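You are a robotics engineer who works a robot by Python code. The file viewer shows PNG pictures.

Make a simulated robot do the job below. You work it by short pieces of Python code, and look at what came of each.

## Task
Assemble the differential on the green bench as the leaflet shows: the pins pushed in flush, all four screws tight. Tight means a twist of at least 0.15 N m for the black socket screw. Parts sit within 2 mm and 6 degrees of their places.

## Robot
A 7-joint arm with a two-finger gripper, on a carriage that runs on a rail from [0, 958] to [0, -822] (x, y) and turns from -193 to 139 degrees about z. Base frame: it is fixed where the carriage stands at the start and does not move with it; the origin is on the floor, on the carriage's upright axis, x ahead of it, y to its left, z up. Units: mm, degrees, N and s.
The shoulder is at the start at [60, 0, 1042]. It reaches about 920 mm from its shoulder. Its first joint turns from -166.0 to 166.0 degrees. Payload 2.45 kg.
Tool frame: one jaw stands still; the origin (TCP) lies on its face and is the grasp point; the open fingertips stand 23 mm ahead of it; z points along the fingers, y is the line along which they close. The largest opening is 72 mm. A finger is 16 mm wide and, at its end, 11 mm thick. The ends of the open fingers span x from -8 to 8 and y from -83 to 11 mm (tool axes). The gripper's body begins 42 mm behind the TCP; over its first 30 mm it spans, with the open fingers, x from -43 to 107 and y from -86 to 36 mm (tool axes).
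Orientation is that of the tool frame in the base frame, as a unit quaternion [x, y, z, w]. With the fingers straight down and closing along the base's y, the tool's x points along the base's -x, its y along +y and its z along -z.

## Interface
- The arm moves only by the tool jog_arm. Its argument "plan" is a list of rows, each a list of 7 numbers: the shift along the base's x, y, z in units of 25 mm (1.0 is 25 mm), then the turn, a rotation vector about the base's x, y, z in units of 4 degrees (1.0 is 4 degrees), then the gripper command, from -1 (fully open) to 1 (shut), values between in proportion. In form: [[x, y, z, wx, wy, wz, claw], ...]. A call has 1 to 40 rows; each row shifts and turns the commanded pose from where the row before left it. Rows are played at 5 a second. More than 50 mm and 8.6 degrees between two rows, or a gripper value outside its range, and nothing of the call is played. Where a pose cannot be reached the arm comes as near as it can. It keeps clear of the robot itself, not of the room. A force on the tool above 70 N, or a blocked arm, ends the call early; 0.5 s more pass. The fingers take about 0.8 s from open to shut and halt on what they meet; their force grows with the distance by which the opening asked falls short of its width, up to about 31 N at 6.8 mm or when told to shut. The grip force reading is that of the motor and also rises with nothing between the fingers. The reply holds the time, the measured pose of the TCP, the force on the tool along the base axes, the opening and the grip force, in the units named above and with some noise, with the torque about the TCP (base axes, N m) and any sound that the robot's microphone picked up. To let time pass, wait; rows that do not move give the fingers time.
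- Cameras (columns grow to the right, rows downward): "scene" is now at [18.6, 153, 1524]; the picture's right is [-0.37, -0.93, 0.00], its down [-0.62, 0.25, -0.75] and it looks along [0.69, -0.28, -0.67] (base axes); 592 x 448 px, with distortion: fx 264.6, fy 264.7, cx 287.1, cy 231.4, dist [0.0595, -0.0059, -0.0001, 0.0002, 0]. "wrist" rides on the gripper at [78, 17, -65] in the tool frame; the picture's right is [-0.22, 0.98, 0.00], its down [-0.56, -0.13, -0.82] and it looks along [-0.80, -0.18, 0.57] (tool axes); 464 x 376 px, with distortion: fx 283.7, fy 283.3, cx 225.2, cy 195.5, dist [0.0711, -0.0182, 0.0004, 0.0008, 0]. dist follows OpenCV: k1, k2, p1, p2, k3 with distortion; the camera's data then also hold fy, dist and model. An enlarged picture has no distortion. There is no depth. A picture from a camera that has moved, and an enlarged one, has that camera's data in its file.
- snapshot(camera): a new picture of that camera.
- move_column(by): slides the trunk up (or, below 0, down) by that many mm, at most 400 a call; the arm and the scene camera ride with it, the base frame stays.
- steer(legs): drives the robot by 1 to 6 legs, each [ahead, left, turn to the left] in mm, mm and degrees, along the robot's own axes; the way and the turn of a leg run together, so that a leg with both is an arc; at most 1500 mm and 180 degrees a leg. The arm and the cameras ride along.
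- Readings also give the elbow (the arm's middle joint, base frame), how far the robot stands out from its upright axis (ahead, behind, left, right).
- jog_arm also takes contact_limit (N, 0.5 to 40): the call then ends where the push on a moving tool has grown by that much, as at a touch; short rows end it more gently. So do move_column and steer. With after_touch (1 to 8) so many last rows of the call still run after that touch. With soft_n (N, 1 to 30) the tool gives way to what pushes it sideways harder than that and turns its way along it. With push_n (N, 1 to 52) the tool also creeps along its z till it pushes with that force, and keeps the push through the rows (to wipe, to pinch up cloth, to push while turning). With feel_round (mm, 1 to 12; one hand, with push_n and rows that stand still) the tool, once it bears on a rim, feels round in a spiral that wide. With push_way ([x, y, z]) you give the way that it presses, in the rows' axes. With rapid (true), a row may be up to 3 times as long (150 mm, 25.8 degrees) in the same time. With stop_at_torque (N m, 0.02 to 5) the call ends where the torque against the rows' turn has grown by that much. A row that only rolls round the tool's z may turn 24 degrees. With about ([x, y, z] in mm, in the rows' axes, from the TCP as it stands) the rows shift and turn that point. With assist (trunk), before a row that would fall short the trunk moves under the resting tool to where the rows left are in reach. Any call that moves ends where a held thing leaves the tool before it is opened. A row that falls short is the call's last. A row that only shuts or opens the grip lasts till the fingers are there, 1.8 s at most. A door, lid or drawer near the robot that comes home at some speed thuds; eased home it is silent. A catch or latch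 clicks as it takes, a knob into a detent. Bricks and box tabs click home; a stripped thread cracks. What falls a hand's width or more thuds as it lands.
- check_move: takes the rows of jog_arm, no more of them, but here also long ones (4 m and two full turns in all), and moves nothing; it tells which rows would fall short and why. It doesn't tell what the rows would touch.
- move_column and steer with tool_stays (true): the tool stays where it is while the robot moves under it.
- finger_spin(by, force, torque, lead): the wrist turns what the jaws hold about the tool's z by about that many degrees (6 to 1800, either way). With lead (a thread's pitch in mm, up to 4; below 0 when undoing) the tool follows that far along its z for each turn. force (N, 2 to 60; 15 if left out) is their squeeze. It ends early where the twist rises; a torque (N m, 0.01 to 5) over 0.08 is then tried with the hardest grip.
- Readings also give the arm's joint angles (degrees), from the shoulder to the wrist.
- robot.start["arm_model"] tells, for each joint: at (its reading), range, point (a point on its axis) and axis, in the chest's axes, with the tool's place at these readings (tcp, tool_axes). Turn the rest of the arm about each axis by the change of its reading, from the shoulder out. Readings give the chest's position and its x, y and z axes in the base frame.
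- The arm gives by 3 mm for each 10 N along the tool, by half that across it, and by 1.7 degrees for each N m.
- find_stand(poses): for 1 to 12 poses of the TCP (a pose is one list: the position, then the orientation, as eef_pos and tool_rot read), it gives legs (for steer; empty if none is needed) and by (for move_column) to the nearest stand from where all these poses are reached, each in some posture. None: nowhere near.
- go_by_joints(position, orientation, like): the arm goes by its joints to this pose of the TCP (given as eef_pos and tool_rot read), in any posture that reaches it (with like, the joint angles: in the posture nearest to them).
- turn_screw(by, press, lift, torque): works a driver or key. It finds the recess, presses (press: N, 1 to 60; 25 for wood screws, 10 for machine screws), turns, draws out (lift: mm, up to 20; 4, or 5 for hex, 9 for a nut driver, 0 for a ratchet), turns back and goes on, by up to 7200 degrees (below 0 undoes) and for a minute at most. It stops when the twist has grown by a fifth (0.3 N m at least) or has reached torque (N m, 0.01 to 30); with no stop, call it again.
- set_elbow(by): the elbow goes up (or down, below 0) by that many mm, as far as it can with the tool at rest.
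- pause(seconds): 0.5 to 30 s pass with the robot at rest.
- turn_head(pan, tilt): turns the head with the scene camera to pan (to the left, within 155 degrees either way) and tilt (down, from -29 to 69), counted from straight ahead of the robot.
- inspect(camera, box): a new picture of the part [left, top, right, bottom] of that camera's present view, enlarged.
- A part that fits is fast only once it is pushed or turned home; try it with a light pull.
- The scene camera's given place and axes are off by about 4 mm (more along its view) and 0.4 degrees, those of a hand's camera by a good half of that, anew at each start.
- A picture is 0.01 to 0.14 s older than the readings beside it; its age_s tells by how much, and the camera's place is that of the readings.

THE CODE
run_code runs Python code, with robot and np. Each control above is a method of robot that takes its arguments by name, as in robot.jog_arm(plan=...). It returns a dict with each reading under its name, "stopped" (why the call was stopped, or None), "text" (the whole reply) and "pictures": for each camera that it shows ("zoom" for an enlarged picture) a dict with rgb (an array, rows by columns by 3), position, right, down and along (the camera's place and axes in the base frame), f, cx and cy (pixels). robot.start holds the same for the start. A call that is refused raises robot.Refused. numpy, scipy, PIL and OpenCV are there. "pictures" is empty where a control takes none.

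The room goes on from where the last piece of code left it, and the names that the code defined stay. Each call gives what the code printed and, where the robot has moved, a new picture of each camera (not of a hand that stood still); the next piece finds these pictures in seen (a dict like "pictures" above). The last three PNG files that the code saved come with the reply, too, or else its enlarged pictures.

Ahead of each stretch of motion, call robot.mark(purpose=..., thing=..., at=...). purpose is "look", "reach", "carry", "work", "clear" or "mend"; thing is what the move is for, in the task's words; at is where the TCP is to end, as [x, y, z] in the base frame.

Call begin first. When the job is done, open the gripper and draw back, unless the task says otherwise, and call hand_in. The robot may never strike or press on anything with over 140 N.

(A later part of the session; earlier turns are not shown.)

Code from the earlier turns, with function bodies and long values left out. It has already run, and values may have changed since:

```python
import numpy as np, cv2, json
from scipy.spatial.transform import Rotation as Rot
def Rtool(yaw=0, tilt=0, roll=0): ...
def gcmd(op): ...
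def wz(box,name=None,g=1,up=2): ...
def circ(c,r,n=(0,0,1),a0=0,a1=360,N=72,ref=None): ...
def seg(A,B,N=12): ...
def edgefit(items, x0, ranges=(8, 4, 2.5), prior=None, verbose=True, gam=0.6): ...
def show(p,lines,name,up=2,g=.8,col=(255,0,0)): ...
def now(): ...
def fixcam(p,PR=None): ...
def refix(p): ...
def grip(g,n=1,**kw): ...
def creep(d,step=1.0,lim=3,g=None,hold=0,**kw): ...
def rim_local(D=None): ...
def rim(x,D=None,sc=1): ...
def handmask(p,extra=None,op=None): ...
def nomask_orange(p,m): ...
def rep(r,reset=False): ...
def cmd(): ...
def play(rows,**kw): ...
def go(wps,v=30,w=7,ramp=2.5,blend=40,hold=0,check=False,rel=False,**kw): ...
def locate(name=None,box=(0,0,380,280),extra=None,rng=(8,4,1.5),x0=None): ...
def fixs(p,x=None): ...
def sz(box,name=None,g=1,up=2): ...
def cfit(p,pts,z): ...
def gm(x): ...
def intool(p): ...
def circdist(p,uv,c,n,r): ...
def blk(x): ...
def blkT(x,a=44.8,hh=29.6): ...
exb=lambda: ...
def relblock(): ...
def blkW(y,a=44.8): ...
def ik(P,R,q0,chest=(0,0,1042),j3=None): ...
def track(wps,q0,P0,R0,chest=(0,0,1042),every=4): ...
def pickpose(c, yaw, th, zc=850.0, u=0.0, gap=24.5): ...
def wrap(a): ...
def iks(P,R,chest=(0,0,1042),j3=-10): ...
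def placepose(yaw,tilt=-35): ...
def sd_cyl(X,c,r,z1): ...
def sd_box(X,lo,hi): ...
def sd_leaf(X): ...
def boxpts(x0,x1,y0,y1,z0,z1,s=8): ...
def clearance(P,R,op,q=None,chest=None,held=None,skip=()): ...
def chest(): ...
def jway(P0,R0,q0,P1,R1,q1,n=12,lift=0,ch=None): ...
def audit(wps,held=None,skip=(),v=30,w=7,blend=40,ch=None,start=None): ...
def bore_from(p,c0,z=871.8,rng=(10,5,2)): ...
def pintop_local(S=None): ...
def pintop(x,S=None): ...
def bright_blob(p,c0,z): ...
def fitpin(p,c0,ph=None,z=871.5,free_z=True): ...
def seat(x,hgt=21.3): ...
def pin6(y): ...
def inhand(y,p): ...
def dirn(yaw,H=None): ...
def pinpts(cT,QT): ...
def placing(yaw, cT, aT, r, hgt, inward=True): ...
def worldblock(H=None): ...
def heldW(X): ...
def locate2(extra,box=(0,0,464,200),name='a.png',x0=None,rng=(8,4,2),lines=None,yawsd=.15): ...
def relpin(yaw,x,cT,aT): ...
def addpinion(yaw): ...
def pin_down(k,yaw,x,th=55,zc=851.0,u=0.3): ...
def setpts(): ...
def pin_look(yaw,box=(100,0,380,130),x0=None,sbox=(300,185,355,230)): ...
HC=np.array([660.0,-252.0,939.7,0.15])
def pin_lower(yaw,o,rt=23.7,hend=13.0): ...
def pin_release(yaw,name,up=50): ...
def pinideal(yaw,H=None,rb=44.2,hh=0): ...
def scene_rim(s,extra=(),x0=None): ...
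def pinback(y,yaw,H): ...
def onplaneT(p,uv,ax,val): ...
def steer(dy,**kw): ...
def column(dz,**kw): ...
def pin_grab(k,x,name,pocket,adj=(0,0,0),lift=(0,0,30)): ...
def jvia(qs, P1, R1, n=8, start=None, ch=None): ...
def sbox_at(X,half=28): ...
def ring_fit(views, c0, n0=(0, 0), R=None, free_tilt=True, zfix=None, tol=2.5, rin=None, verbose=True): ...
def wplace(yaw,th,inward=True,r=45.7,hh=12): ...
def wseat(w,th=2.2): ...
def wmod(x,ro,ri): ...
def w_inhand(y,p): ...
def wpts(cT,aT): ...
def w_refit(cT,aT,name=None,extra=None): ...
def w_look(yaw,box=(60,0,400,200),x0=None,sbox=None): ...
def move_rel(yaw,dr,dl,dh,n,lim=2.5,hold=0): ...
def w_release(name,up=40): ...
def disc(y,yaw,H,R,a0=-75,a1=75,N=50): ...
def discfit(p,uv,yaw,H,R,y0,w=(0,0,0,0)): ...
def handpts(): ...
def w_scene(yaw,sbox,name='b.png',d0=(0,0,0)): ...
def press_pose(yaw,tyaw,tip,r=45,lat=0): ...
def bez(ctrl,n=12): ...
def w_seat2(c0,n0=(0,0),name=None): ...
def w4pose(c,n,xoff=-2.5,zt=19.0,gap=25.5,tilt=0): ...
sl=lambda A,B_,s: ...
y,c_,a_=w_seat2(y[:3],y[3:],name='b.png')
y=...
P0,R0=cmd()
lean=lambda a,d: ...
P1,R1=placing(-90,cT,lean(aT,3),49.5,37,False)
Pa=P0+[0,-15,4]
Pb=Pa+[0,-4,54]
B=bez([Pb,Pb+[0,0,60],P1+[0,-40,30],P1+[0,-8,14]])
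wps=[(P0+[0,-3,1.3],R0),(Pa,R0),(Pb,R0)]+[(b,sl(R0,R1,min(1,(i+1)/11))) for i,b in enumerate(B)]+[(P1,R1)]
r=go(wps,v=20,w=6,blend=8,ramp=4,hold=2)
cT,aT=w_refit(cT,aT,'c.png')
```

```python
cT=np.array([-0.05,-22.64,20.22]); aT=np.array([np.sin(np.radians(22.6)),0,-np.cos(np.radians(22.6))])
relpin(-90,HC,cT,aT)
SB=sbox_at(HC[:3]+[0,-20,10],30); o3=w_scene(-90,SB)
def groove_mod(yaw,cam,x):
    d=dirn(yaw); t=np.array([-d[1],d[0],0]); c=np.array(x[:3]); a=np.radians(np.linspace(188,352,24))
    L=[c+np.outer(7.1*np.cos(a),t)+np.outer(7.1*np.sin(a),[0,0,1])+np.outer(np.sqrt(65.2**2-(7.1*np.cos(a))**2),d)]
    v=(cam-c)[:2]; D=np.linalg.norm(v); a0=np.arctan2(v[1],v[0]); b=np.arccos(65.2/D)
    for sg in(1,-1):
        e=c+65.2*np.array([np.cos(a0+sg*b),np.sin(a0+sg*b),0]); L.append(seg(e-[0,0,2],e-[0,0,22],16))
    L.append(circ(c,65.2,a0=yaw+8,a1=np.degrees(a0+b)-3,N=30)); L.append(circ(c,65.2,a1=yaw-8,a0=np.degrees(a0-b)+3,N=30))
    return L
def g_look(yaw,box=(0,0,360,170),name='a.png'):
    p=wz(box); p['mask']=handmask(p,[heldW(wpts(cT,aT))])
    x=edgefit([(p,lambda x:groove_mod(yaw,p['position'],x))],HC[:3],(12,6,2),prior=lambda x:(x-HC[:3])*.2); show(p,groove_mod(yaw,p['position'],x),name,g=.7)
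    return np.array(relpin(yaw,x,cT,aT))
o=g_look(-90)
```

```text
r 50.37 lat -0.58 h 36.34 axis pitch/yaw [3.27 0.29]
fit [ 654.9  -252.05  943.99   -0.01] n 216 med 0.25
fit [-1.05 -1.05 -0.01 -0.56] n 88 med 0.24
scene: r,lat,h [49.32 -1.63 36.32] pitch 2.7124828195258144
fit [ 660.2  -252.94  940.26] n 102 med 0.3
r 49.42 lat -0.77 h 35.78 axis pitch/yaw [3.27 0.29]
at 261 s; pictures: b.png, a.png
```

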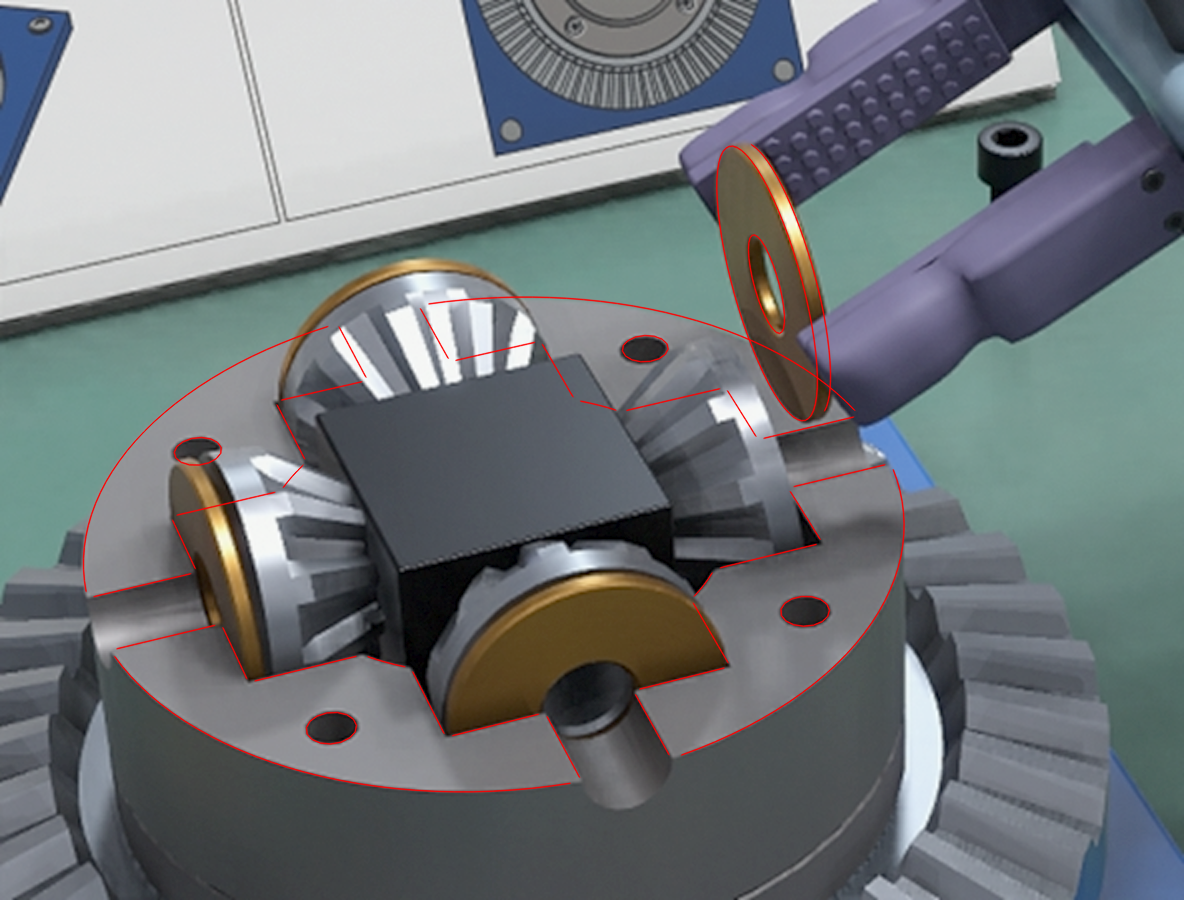

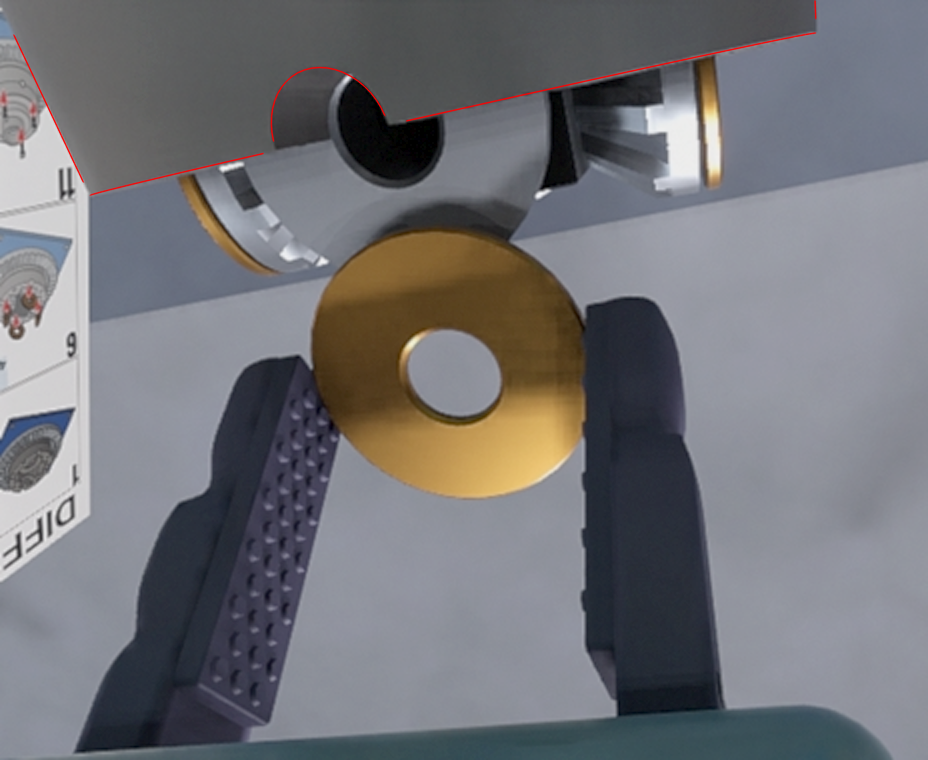

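```python
r=play(move_rel(-90,-4.0,1.0,-10,6,hold=1),contact_limit=2.5)
relpin(-90,HC,cT,aT); o3=w_scene(-90,SB); o=g_look(-90,box=(0,0,370,200))
```

```text
t 263.0 P [ 638.94 -316.33  975.82] meas-cmd [ 0.54 -0.31  0.69] [-0.33  0.05 -0.02] F [-0.1, 0.1, 0.1] T [-0.05, -0.01, -0.06] op 44.5 gf 11.8 q [34.2, 50.7, 20.8, 71.3, 10.2, 105.6, -154.2] stop None []
r 45.96 lat 1.32 h 27.31 axis pitch/yaw [3.3  0.26]
fit [ 654.79 -252.03  944.06    0.01] n 196 med 0.25
fit [-1.18 -1.49 -0.01 -0.87] n 84 med 0.33
scene: r,lat,h [44.78 -0.17 27.3 ] pitch 2.4357353796462444
fit [ 660.47 -252.88  939.91] n 106 med 0.21
r 45.08 lat 0.85 h 27.1 axis pitch/yaw [3.3  0.26]
at 263 s; pictures: scene, wrist, b.png, a.png
```

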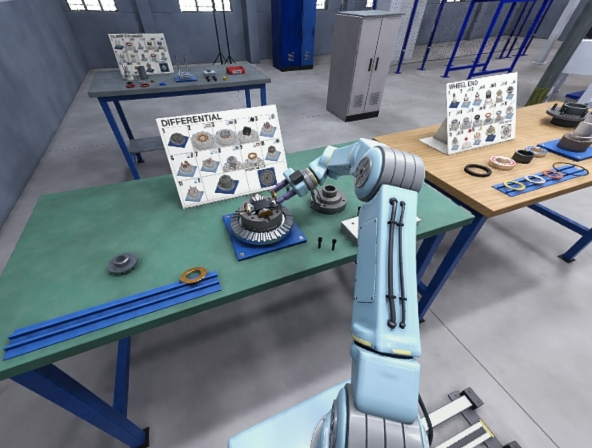

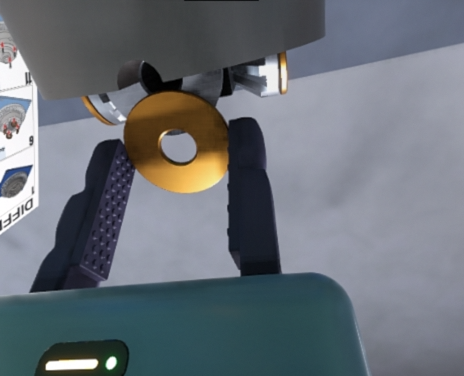

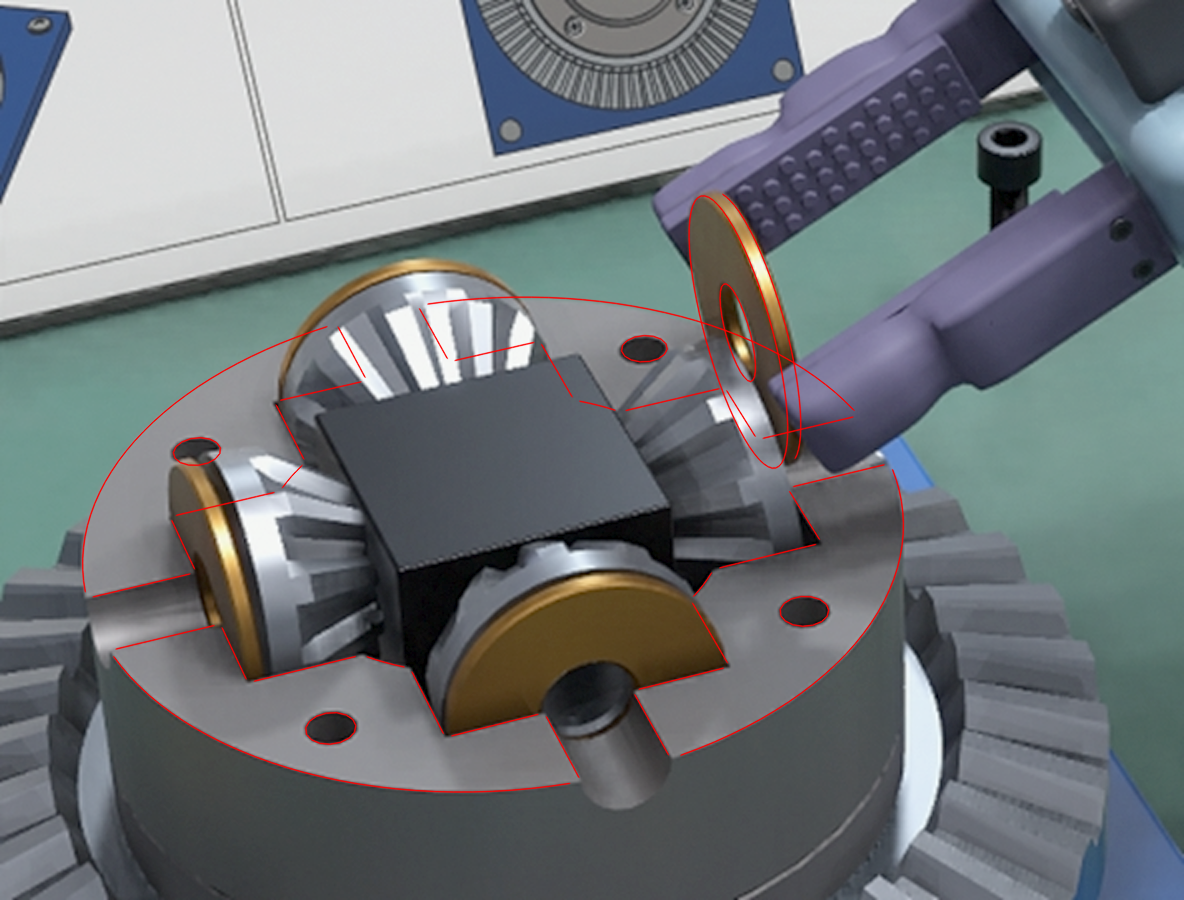

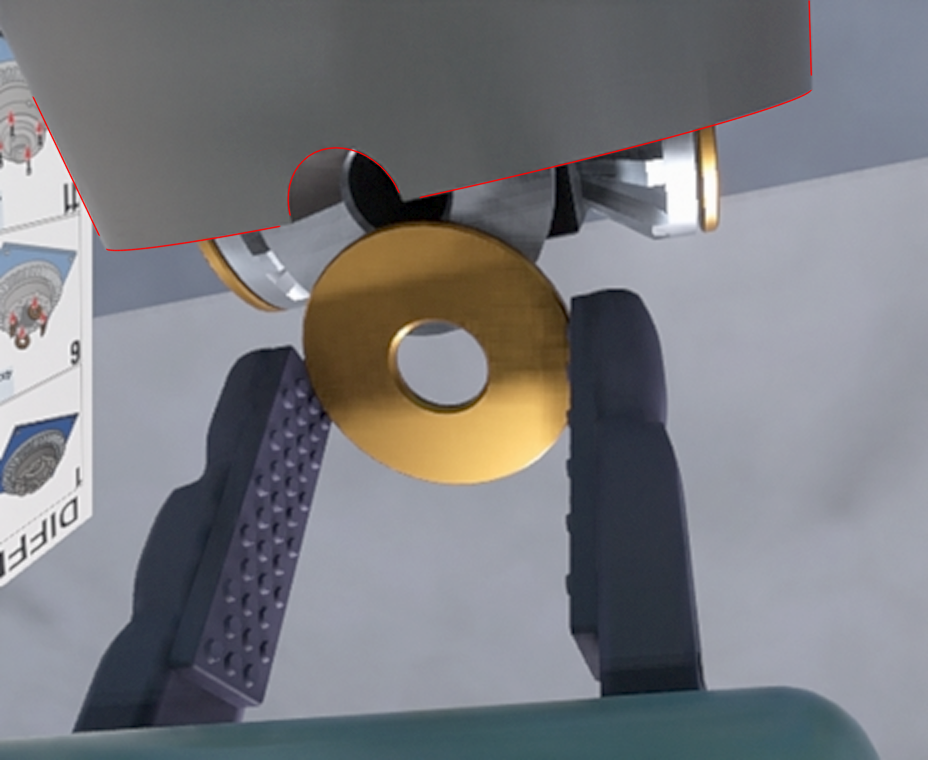

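```python
r=play(move_rel(-90,0,-.3,-8,6)+move_rel(-90,0.9,0,-5.5,6),contact_limit=2.5)
relpin(-90,HC,cT,aT); o3=w_scene(-90,SB); o=g_look(-90,box=(0,0,390,220))
```

```text
t 264.7 P [ 639.54 -316.27  970.07] meas-cmd [1.25 0.77 8.2 ] [-0.27 -0.03 -0.  ] F [0.2, -0.2, 0.1] T [-0.03, 0.02, -0.01] op 44.5 gf 11.7 q [34.3, 51.1, 20.8, 71.5, 10.2, 105.1, -154.5] stop stopped in row 6: the force on the tool changed by as much as was asked; the commanded pose now lies on the row's line, as far along as the tool got []
r 45.89 lat 1.92 h 21.59 axis pitch/yaw [3.3  0.28]
fit [ 654.8  -252.07  944.1     0.02] n 191 med 0.24
fit [-0.27 -1.63 -0.   -0.04] n 78 med 0.45
scene: r,lat,h [45.63  0.3  21.58] pitch 3.2559723874864797
fit [ 661.25 -252.3   939.6 ] n 102 med 0.2
r 45.59 lat 0.67 h 21.69 axis pitch/yaw [3.3  0.28]
at 265 s; pictures: scene, wrist, b.png, a.png
```

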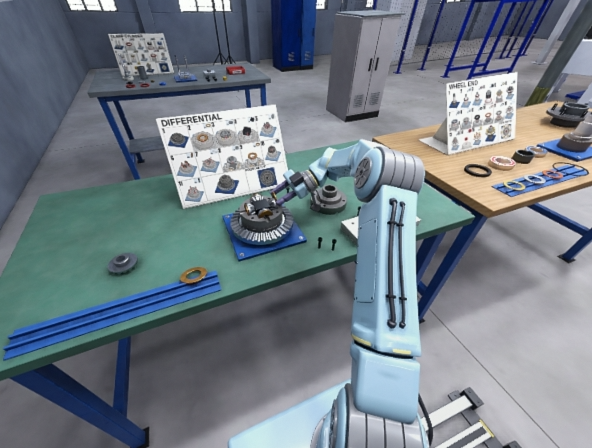

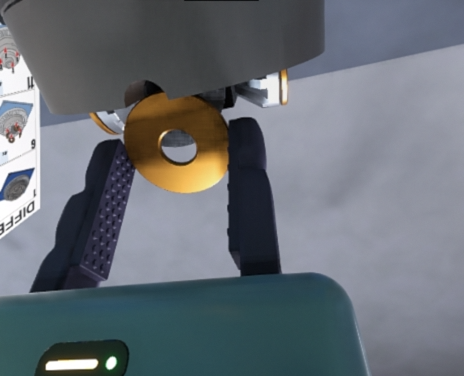

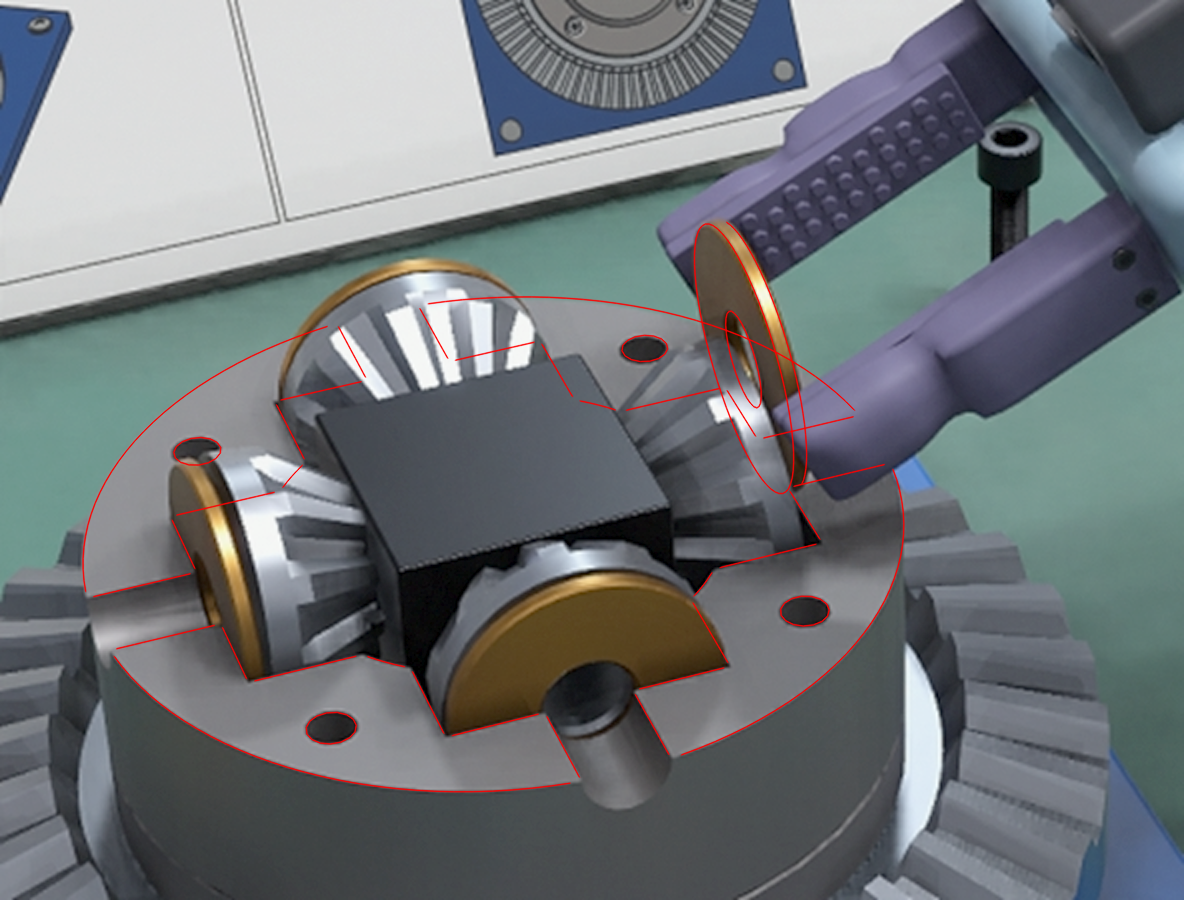

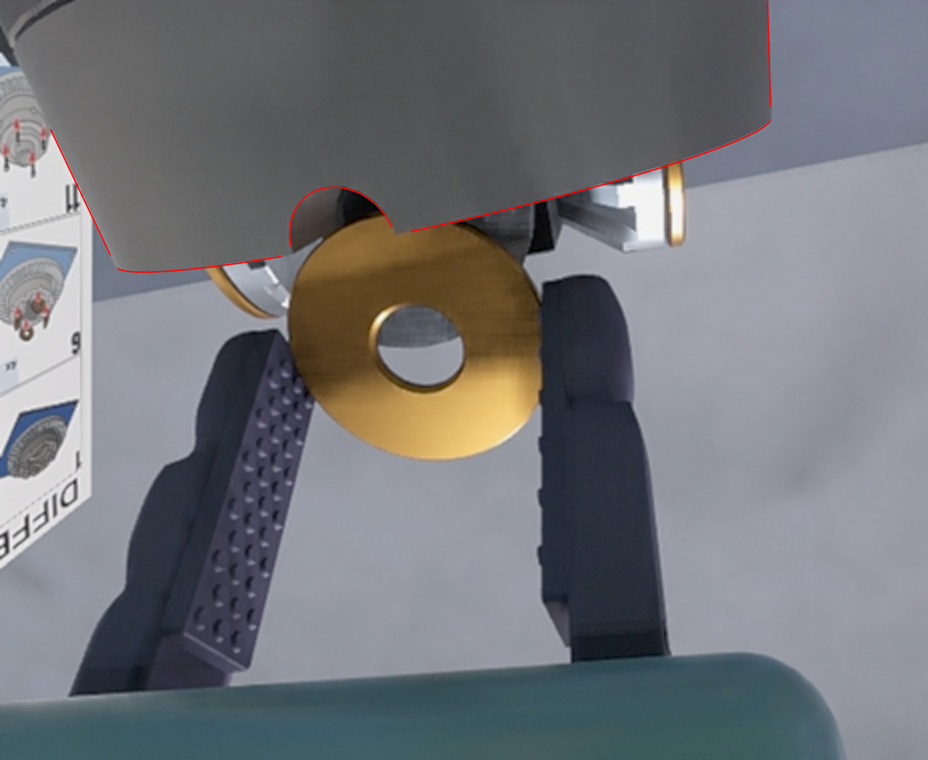

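```python
r=play(move_rel(-90,-1.4,-.3,.3,3)+move_rel(-90,0,0,-4,5),contact_limit=3)
relpin(-90,HC,cT,aT); o3=w_scene(-90,SB); o=g_look(-90,box=(0,0,390,220))
```

```text
t 266.7 P [ 637.93 -314.83  967.04] meas-cmd [-1.64  0.05  0.84] [ 0.02  0.06 -0.06] F [-0.7, -2.1, 0.8] T [-0.05, 0.02, -0.03] op 44.5 gf 11.9 q [34.2, 51.1, 20.8, 72.0, 10.7, 104.4, -154.4] stop None []
r 44.47 lat 0.33 h 18.55 axis pitch/yaw [3.28 0.22]
fit [ 654.9  -252.1   944.01    0.01] n 180 med 0.25
fit [-0.3   0.22  0.01  4.  ] n 86 med 0.45
scene: r,lat,h [44.18  0.55 18.55] pitch 7.273192322167954
fit [ 659.92 -252.68  939.31] n 94 med 0.25
r 43.79 lat 0.41 h 18.94 axis pitch/yaw [3.28 0.22]
at 267 s; pictures: scene, wrist, b.png, a.png
```

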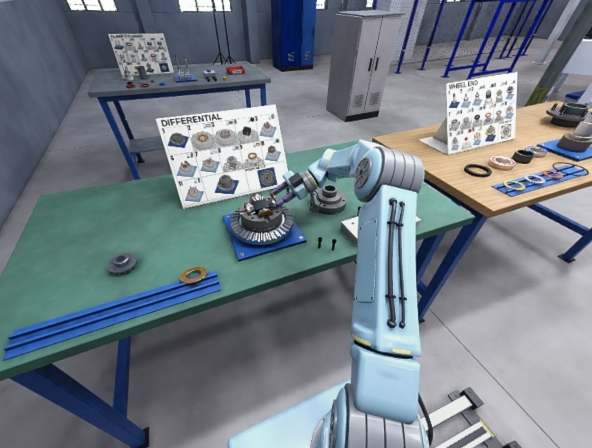

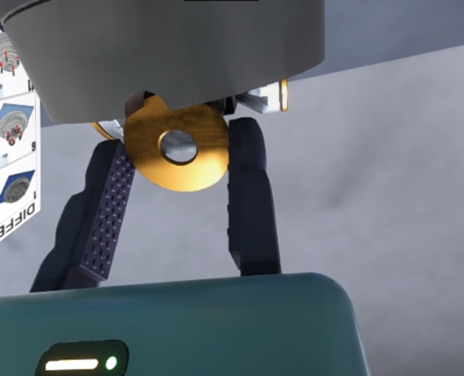

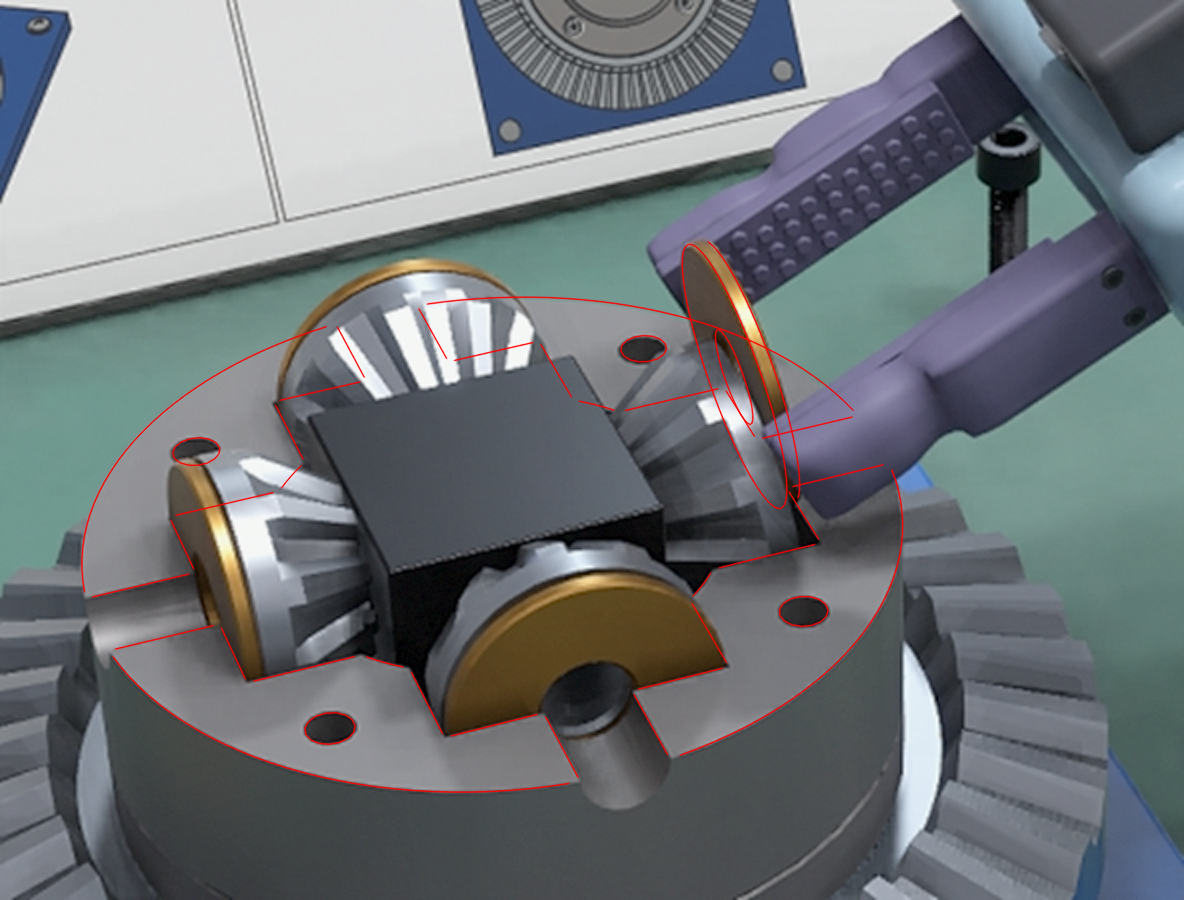

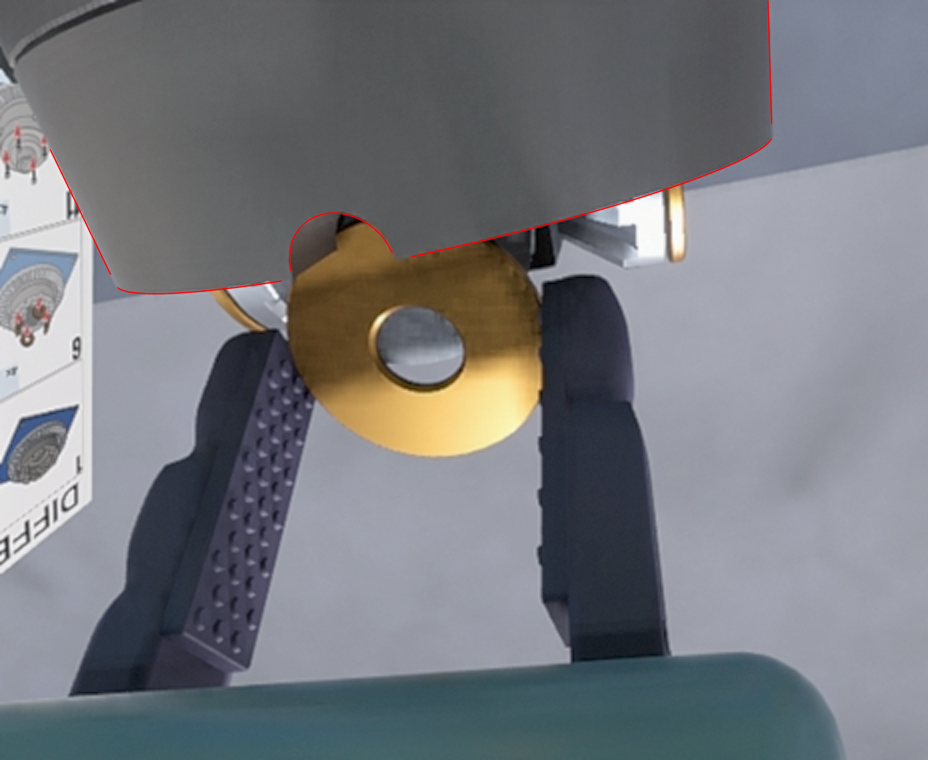

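```python
r=play(move_rel(-90,1.5,0,-1.5,2)+move_rel(-90,0.3,0,-3.5,4),contact_limit=4)
relpin(-90,HC,cT,aT); o3=w_scene(-90,SB); o=g_look(-90,box=(0,0,390,220))
```

```text
t 268.6 P [ 638.22 -314.52  963.62] meas-cmd [-0.78  2.14  2.12] [ 0.07 -0.1   0.05] F [0.8, 0.8, 0.5] T [0.03, -0.02, 0.01] op 44.5 gf 11.7 q [34.3, 51.5, 20.9, 72.0, 10.6, 104.2, -154.7] stop stopped in row 6: the force on the tool changed by as much as was asked; the commanded pose now lies on the row's line, as far along as the tool got []
r 44.12 lat 0.6 h 15.19 axis pitch/yaw [3.22 0.31]
fit [ 654.74 -252.    944.21    0.01] n 177 med 0.25
fit [-0.63 -1.62 -0.    1.53] n 76 med 0.51
scene: r,lat,h [43.48 -1.01 15.19] pitch 4.75046793017298
fit [ 660.09 -252.16  939.52] n 81 med 0.24
r 43.96 lat 0.52 h 15.38 axis pitch/yaw [3.22 0.31]
at 269 s; pictures: scene, wrist, b.png, a.png
```

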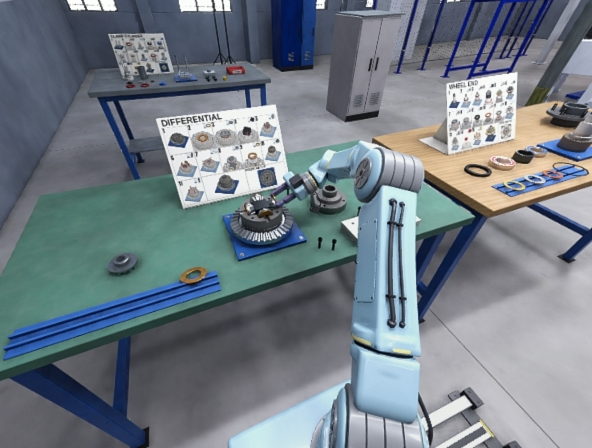

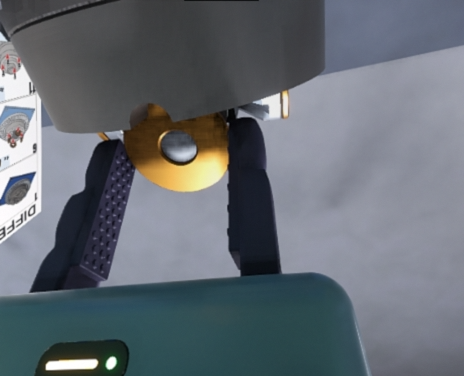

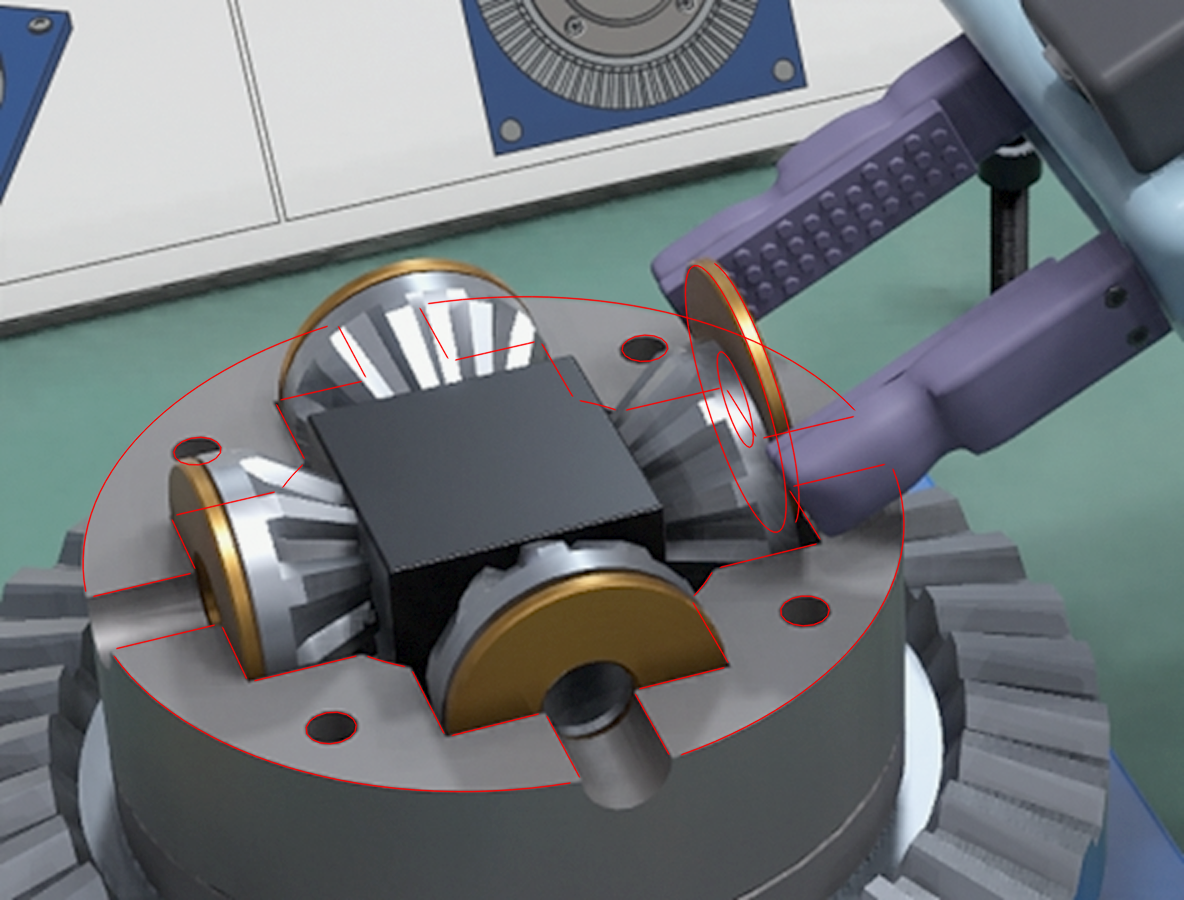

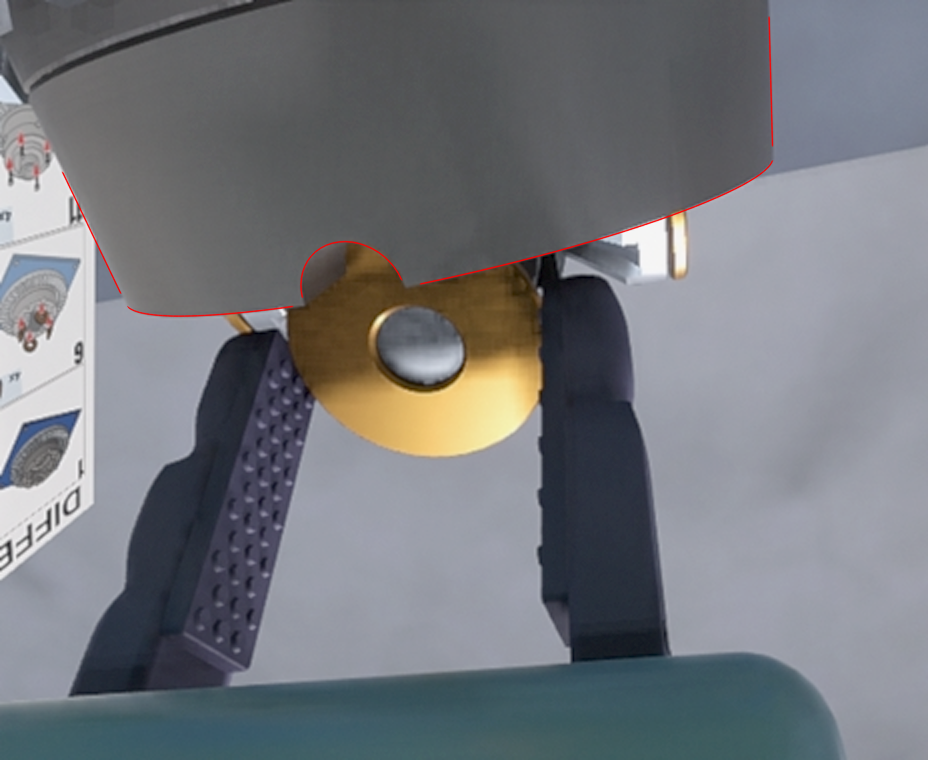

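```python
r=play(move_rel(-90,2.8,-.3,0,3)+move_rel(-90,0.3,0,-4,4),contact_limit=5)
relpin(-90,HC,cT,aT); o3=w_scene(-90,SB); o=g_look(-90,box=(0,0,390,220))
```

```text
t 270.3 P [ 637.54 -317.18  960.5 ] meas-cmd [-0.48  0.56  1.1 ] [0.09 0.13 0.04] F [0.4, 2.4, 1.2] T [0.07, -0.04, 0.03] op 44.5 gf 11.6 q [34.6, 51.9, 21.0, 71.9, 10.3, 104.4, -154.9] stop None []
r 46.74 lat -0.11 h 12.05 axis pitch/yaw [3.13 0.36]
fit [ 654.75 -252.12  944.14    0.01] n 176 med 0.26
fit [-1.65 -2.69 -0.01 -3.45] n 74 med 0.59
scene: r,lat,h [45.09 -2.8  12.04] pitch -0.3198189047753326
fit [ 659.86 -251.83  939.57] n 64 med 0.25
r 46.91 lat 0.03 h 12.19 axis pitch/yaw [3.13 0.36]
at 270 s; pictures: scene, wrist, b.png, a.png
```

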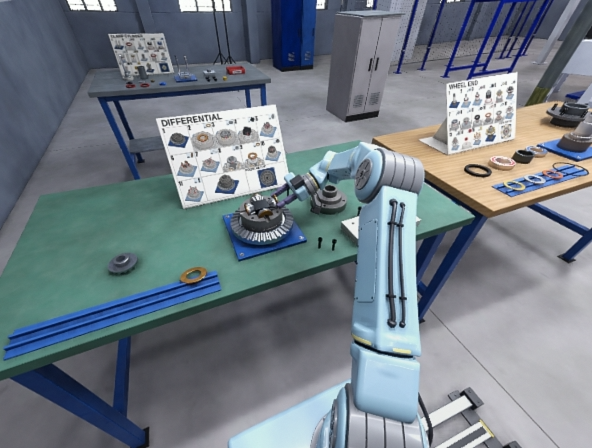

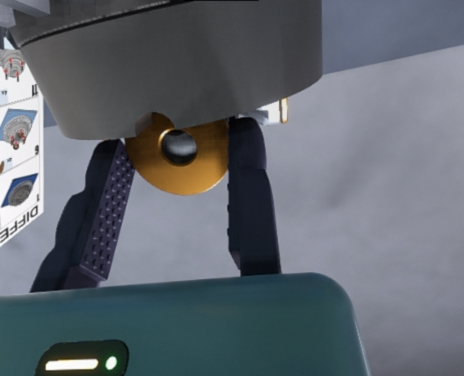

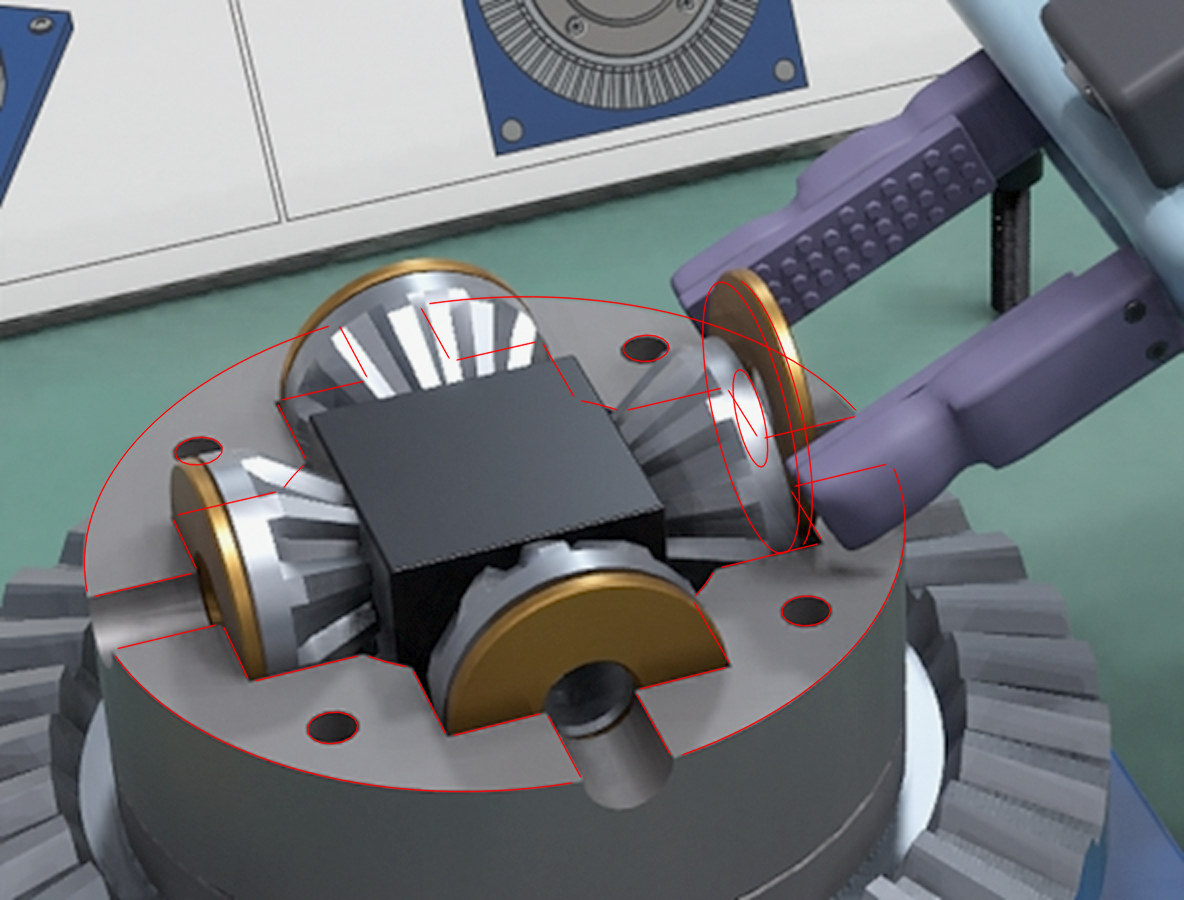

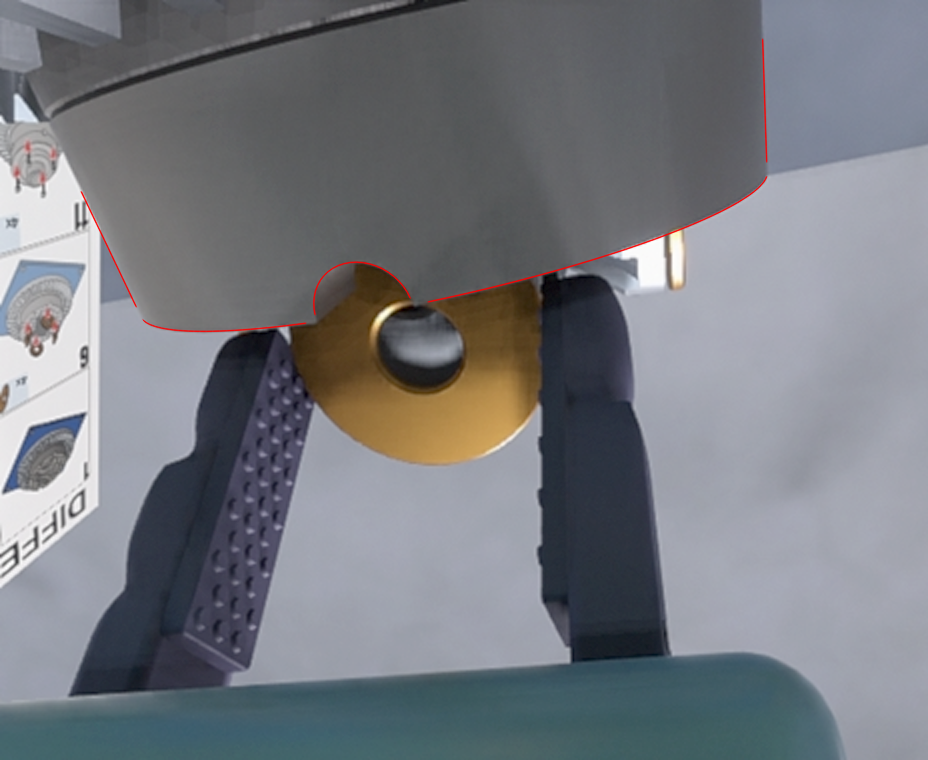

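```python
Pq,Rq=press_pose(-90,90,42,r=46)
robot.mark(purpose='clear',thing='small washer',at=Pq.round().tolist())
r=grip(gcmd(52),2); s=sz(SB,'b.png',.7); p=wz([40,40,330,230],'a.png',.7)
```

```text
t 271.1 P [ 637.38 -318.6   959.67] meas-cmd [-0.59 -1.33 -0.14] [0.04 0.09 0.02] F [-0.1, 0.8, -0.8] T [-0.01, 0.02, 0.0] op 51.8 gf 0.1 q [34.7, 52.0, 21.0, 71.9, 10.2, 104.4, -155.0] stop None ['mean force: [-0.15, 0.62, 0.26]']
at 271 s; pictures: scene, wrist, b.png, a.png
```

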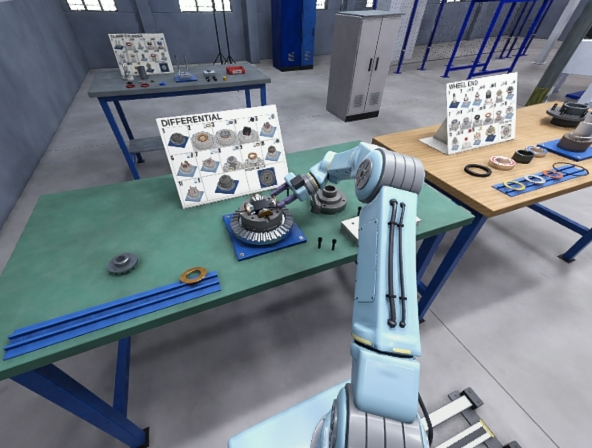

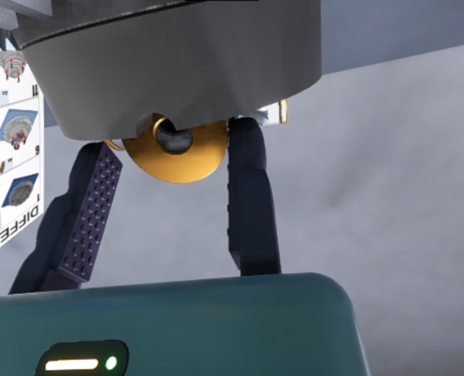

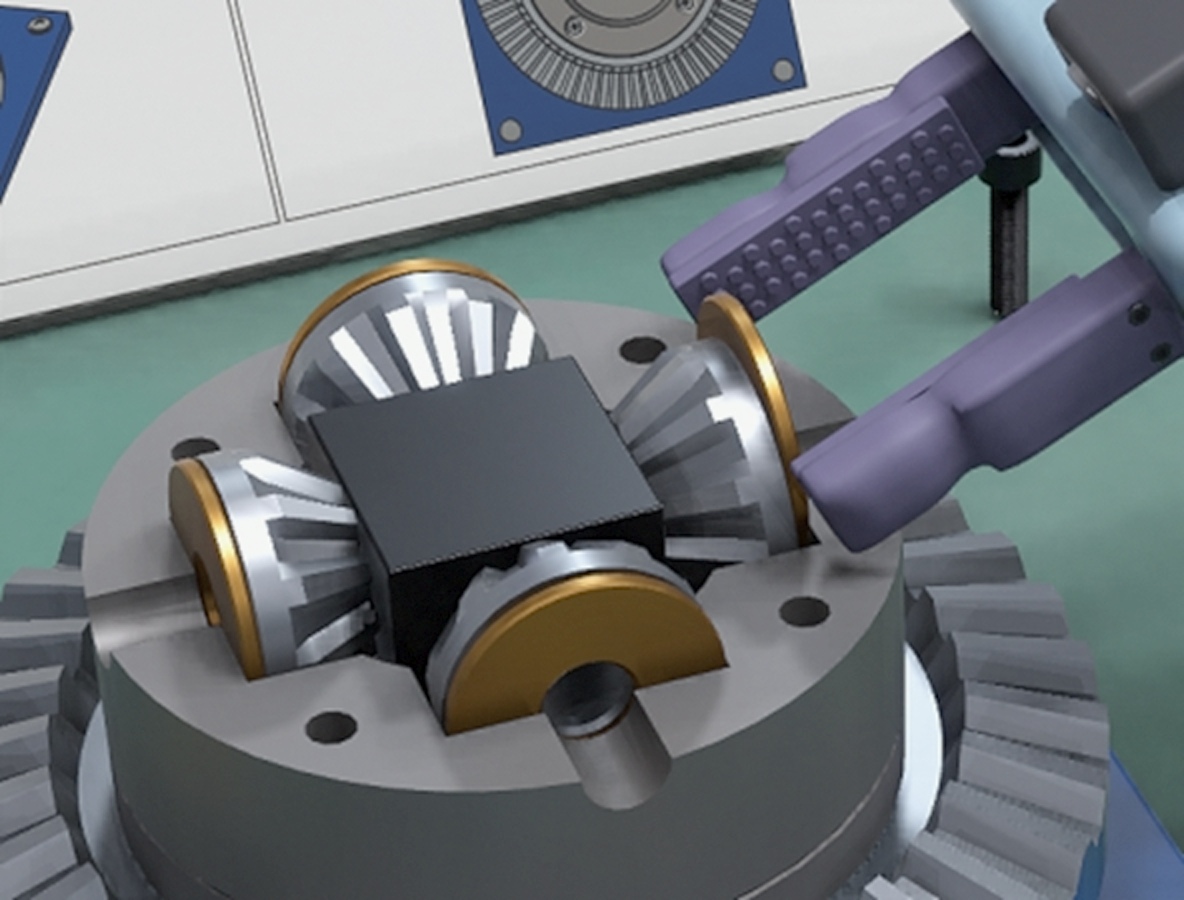

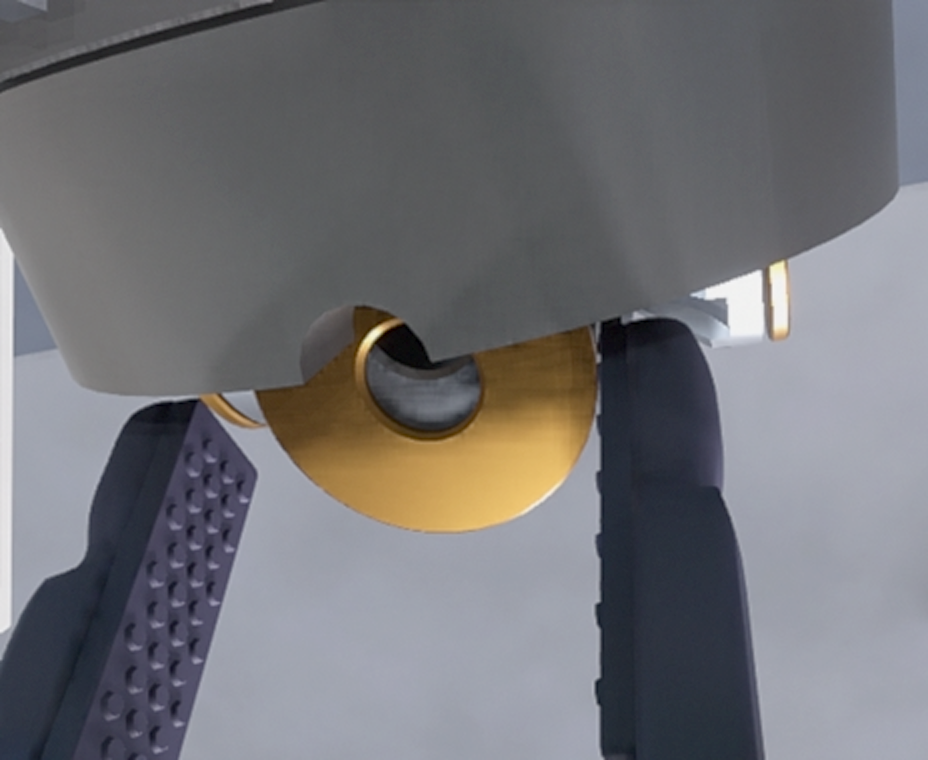

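```python
P,R=cmd(); Pq,Rq=press_pose(-90,90,37,r=46)
wps=[(P+2*R[:,1]+[0,0,5],R),(P+3*R[:,1]+[0,0,20],Rtool(90,-58)),(np.r_[P[0]-2,(P[1]+Pq[1])/2,Pq[2]+6],Rtool(90,-28),gcmd(46)),(Pq+[-6,0,9],Rq,gcmd(12)),(Pq,Rq,gcmd(0))]
qe=audit(wps,v=14,w=7.5,blend=6)
r=go(wps,v=14,w=7.5,blend=6,hold=1)
print('tip h',now()[0][2]-23-HC[2], 'r',(now()[0]-HC[:3])@dirn(-90))
p=wz([100,0,380,220],'a.png',.7)
```

```text
13 rows; maxstep [2. 3. 0. 1. 7. 3. 5.] ikerr 0.0 minJ6 87.0 end [  18.   40.   21.   69.  -39.   87. -113.] 
 {'finger': ('set-90', 2.0, 0), 'body': ('bench', 38.5, 0), 'wrist': ('cover', 65.5, 0), 'arm': ('cover', 69.5, 0)}
every row is in reach
t 274.1 P [ 660.92 -298.99  998.51] meas-cmd [ 1.   -1.24 -1.49] [ 0.39  0.22 -0.02] F [0.6, -0.7, 0.1] T [0.02, 0.03, 0.02] op 0.2 gf 24.0 q [6.9, 39.1, 0.0, 68.4, -24.8, 86.5, -121.9] stop None []
tip h 35.8099649225104 r 46.99162152313639
at 274 s; pictures: scene, wrist, a.png
```

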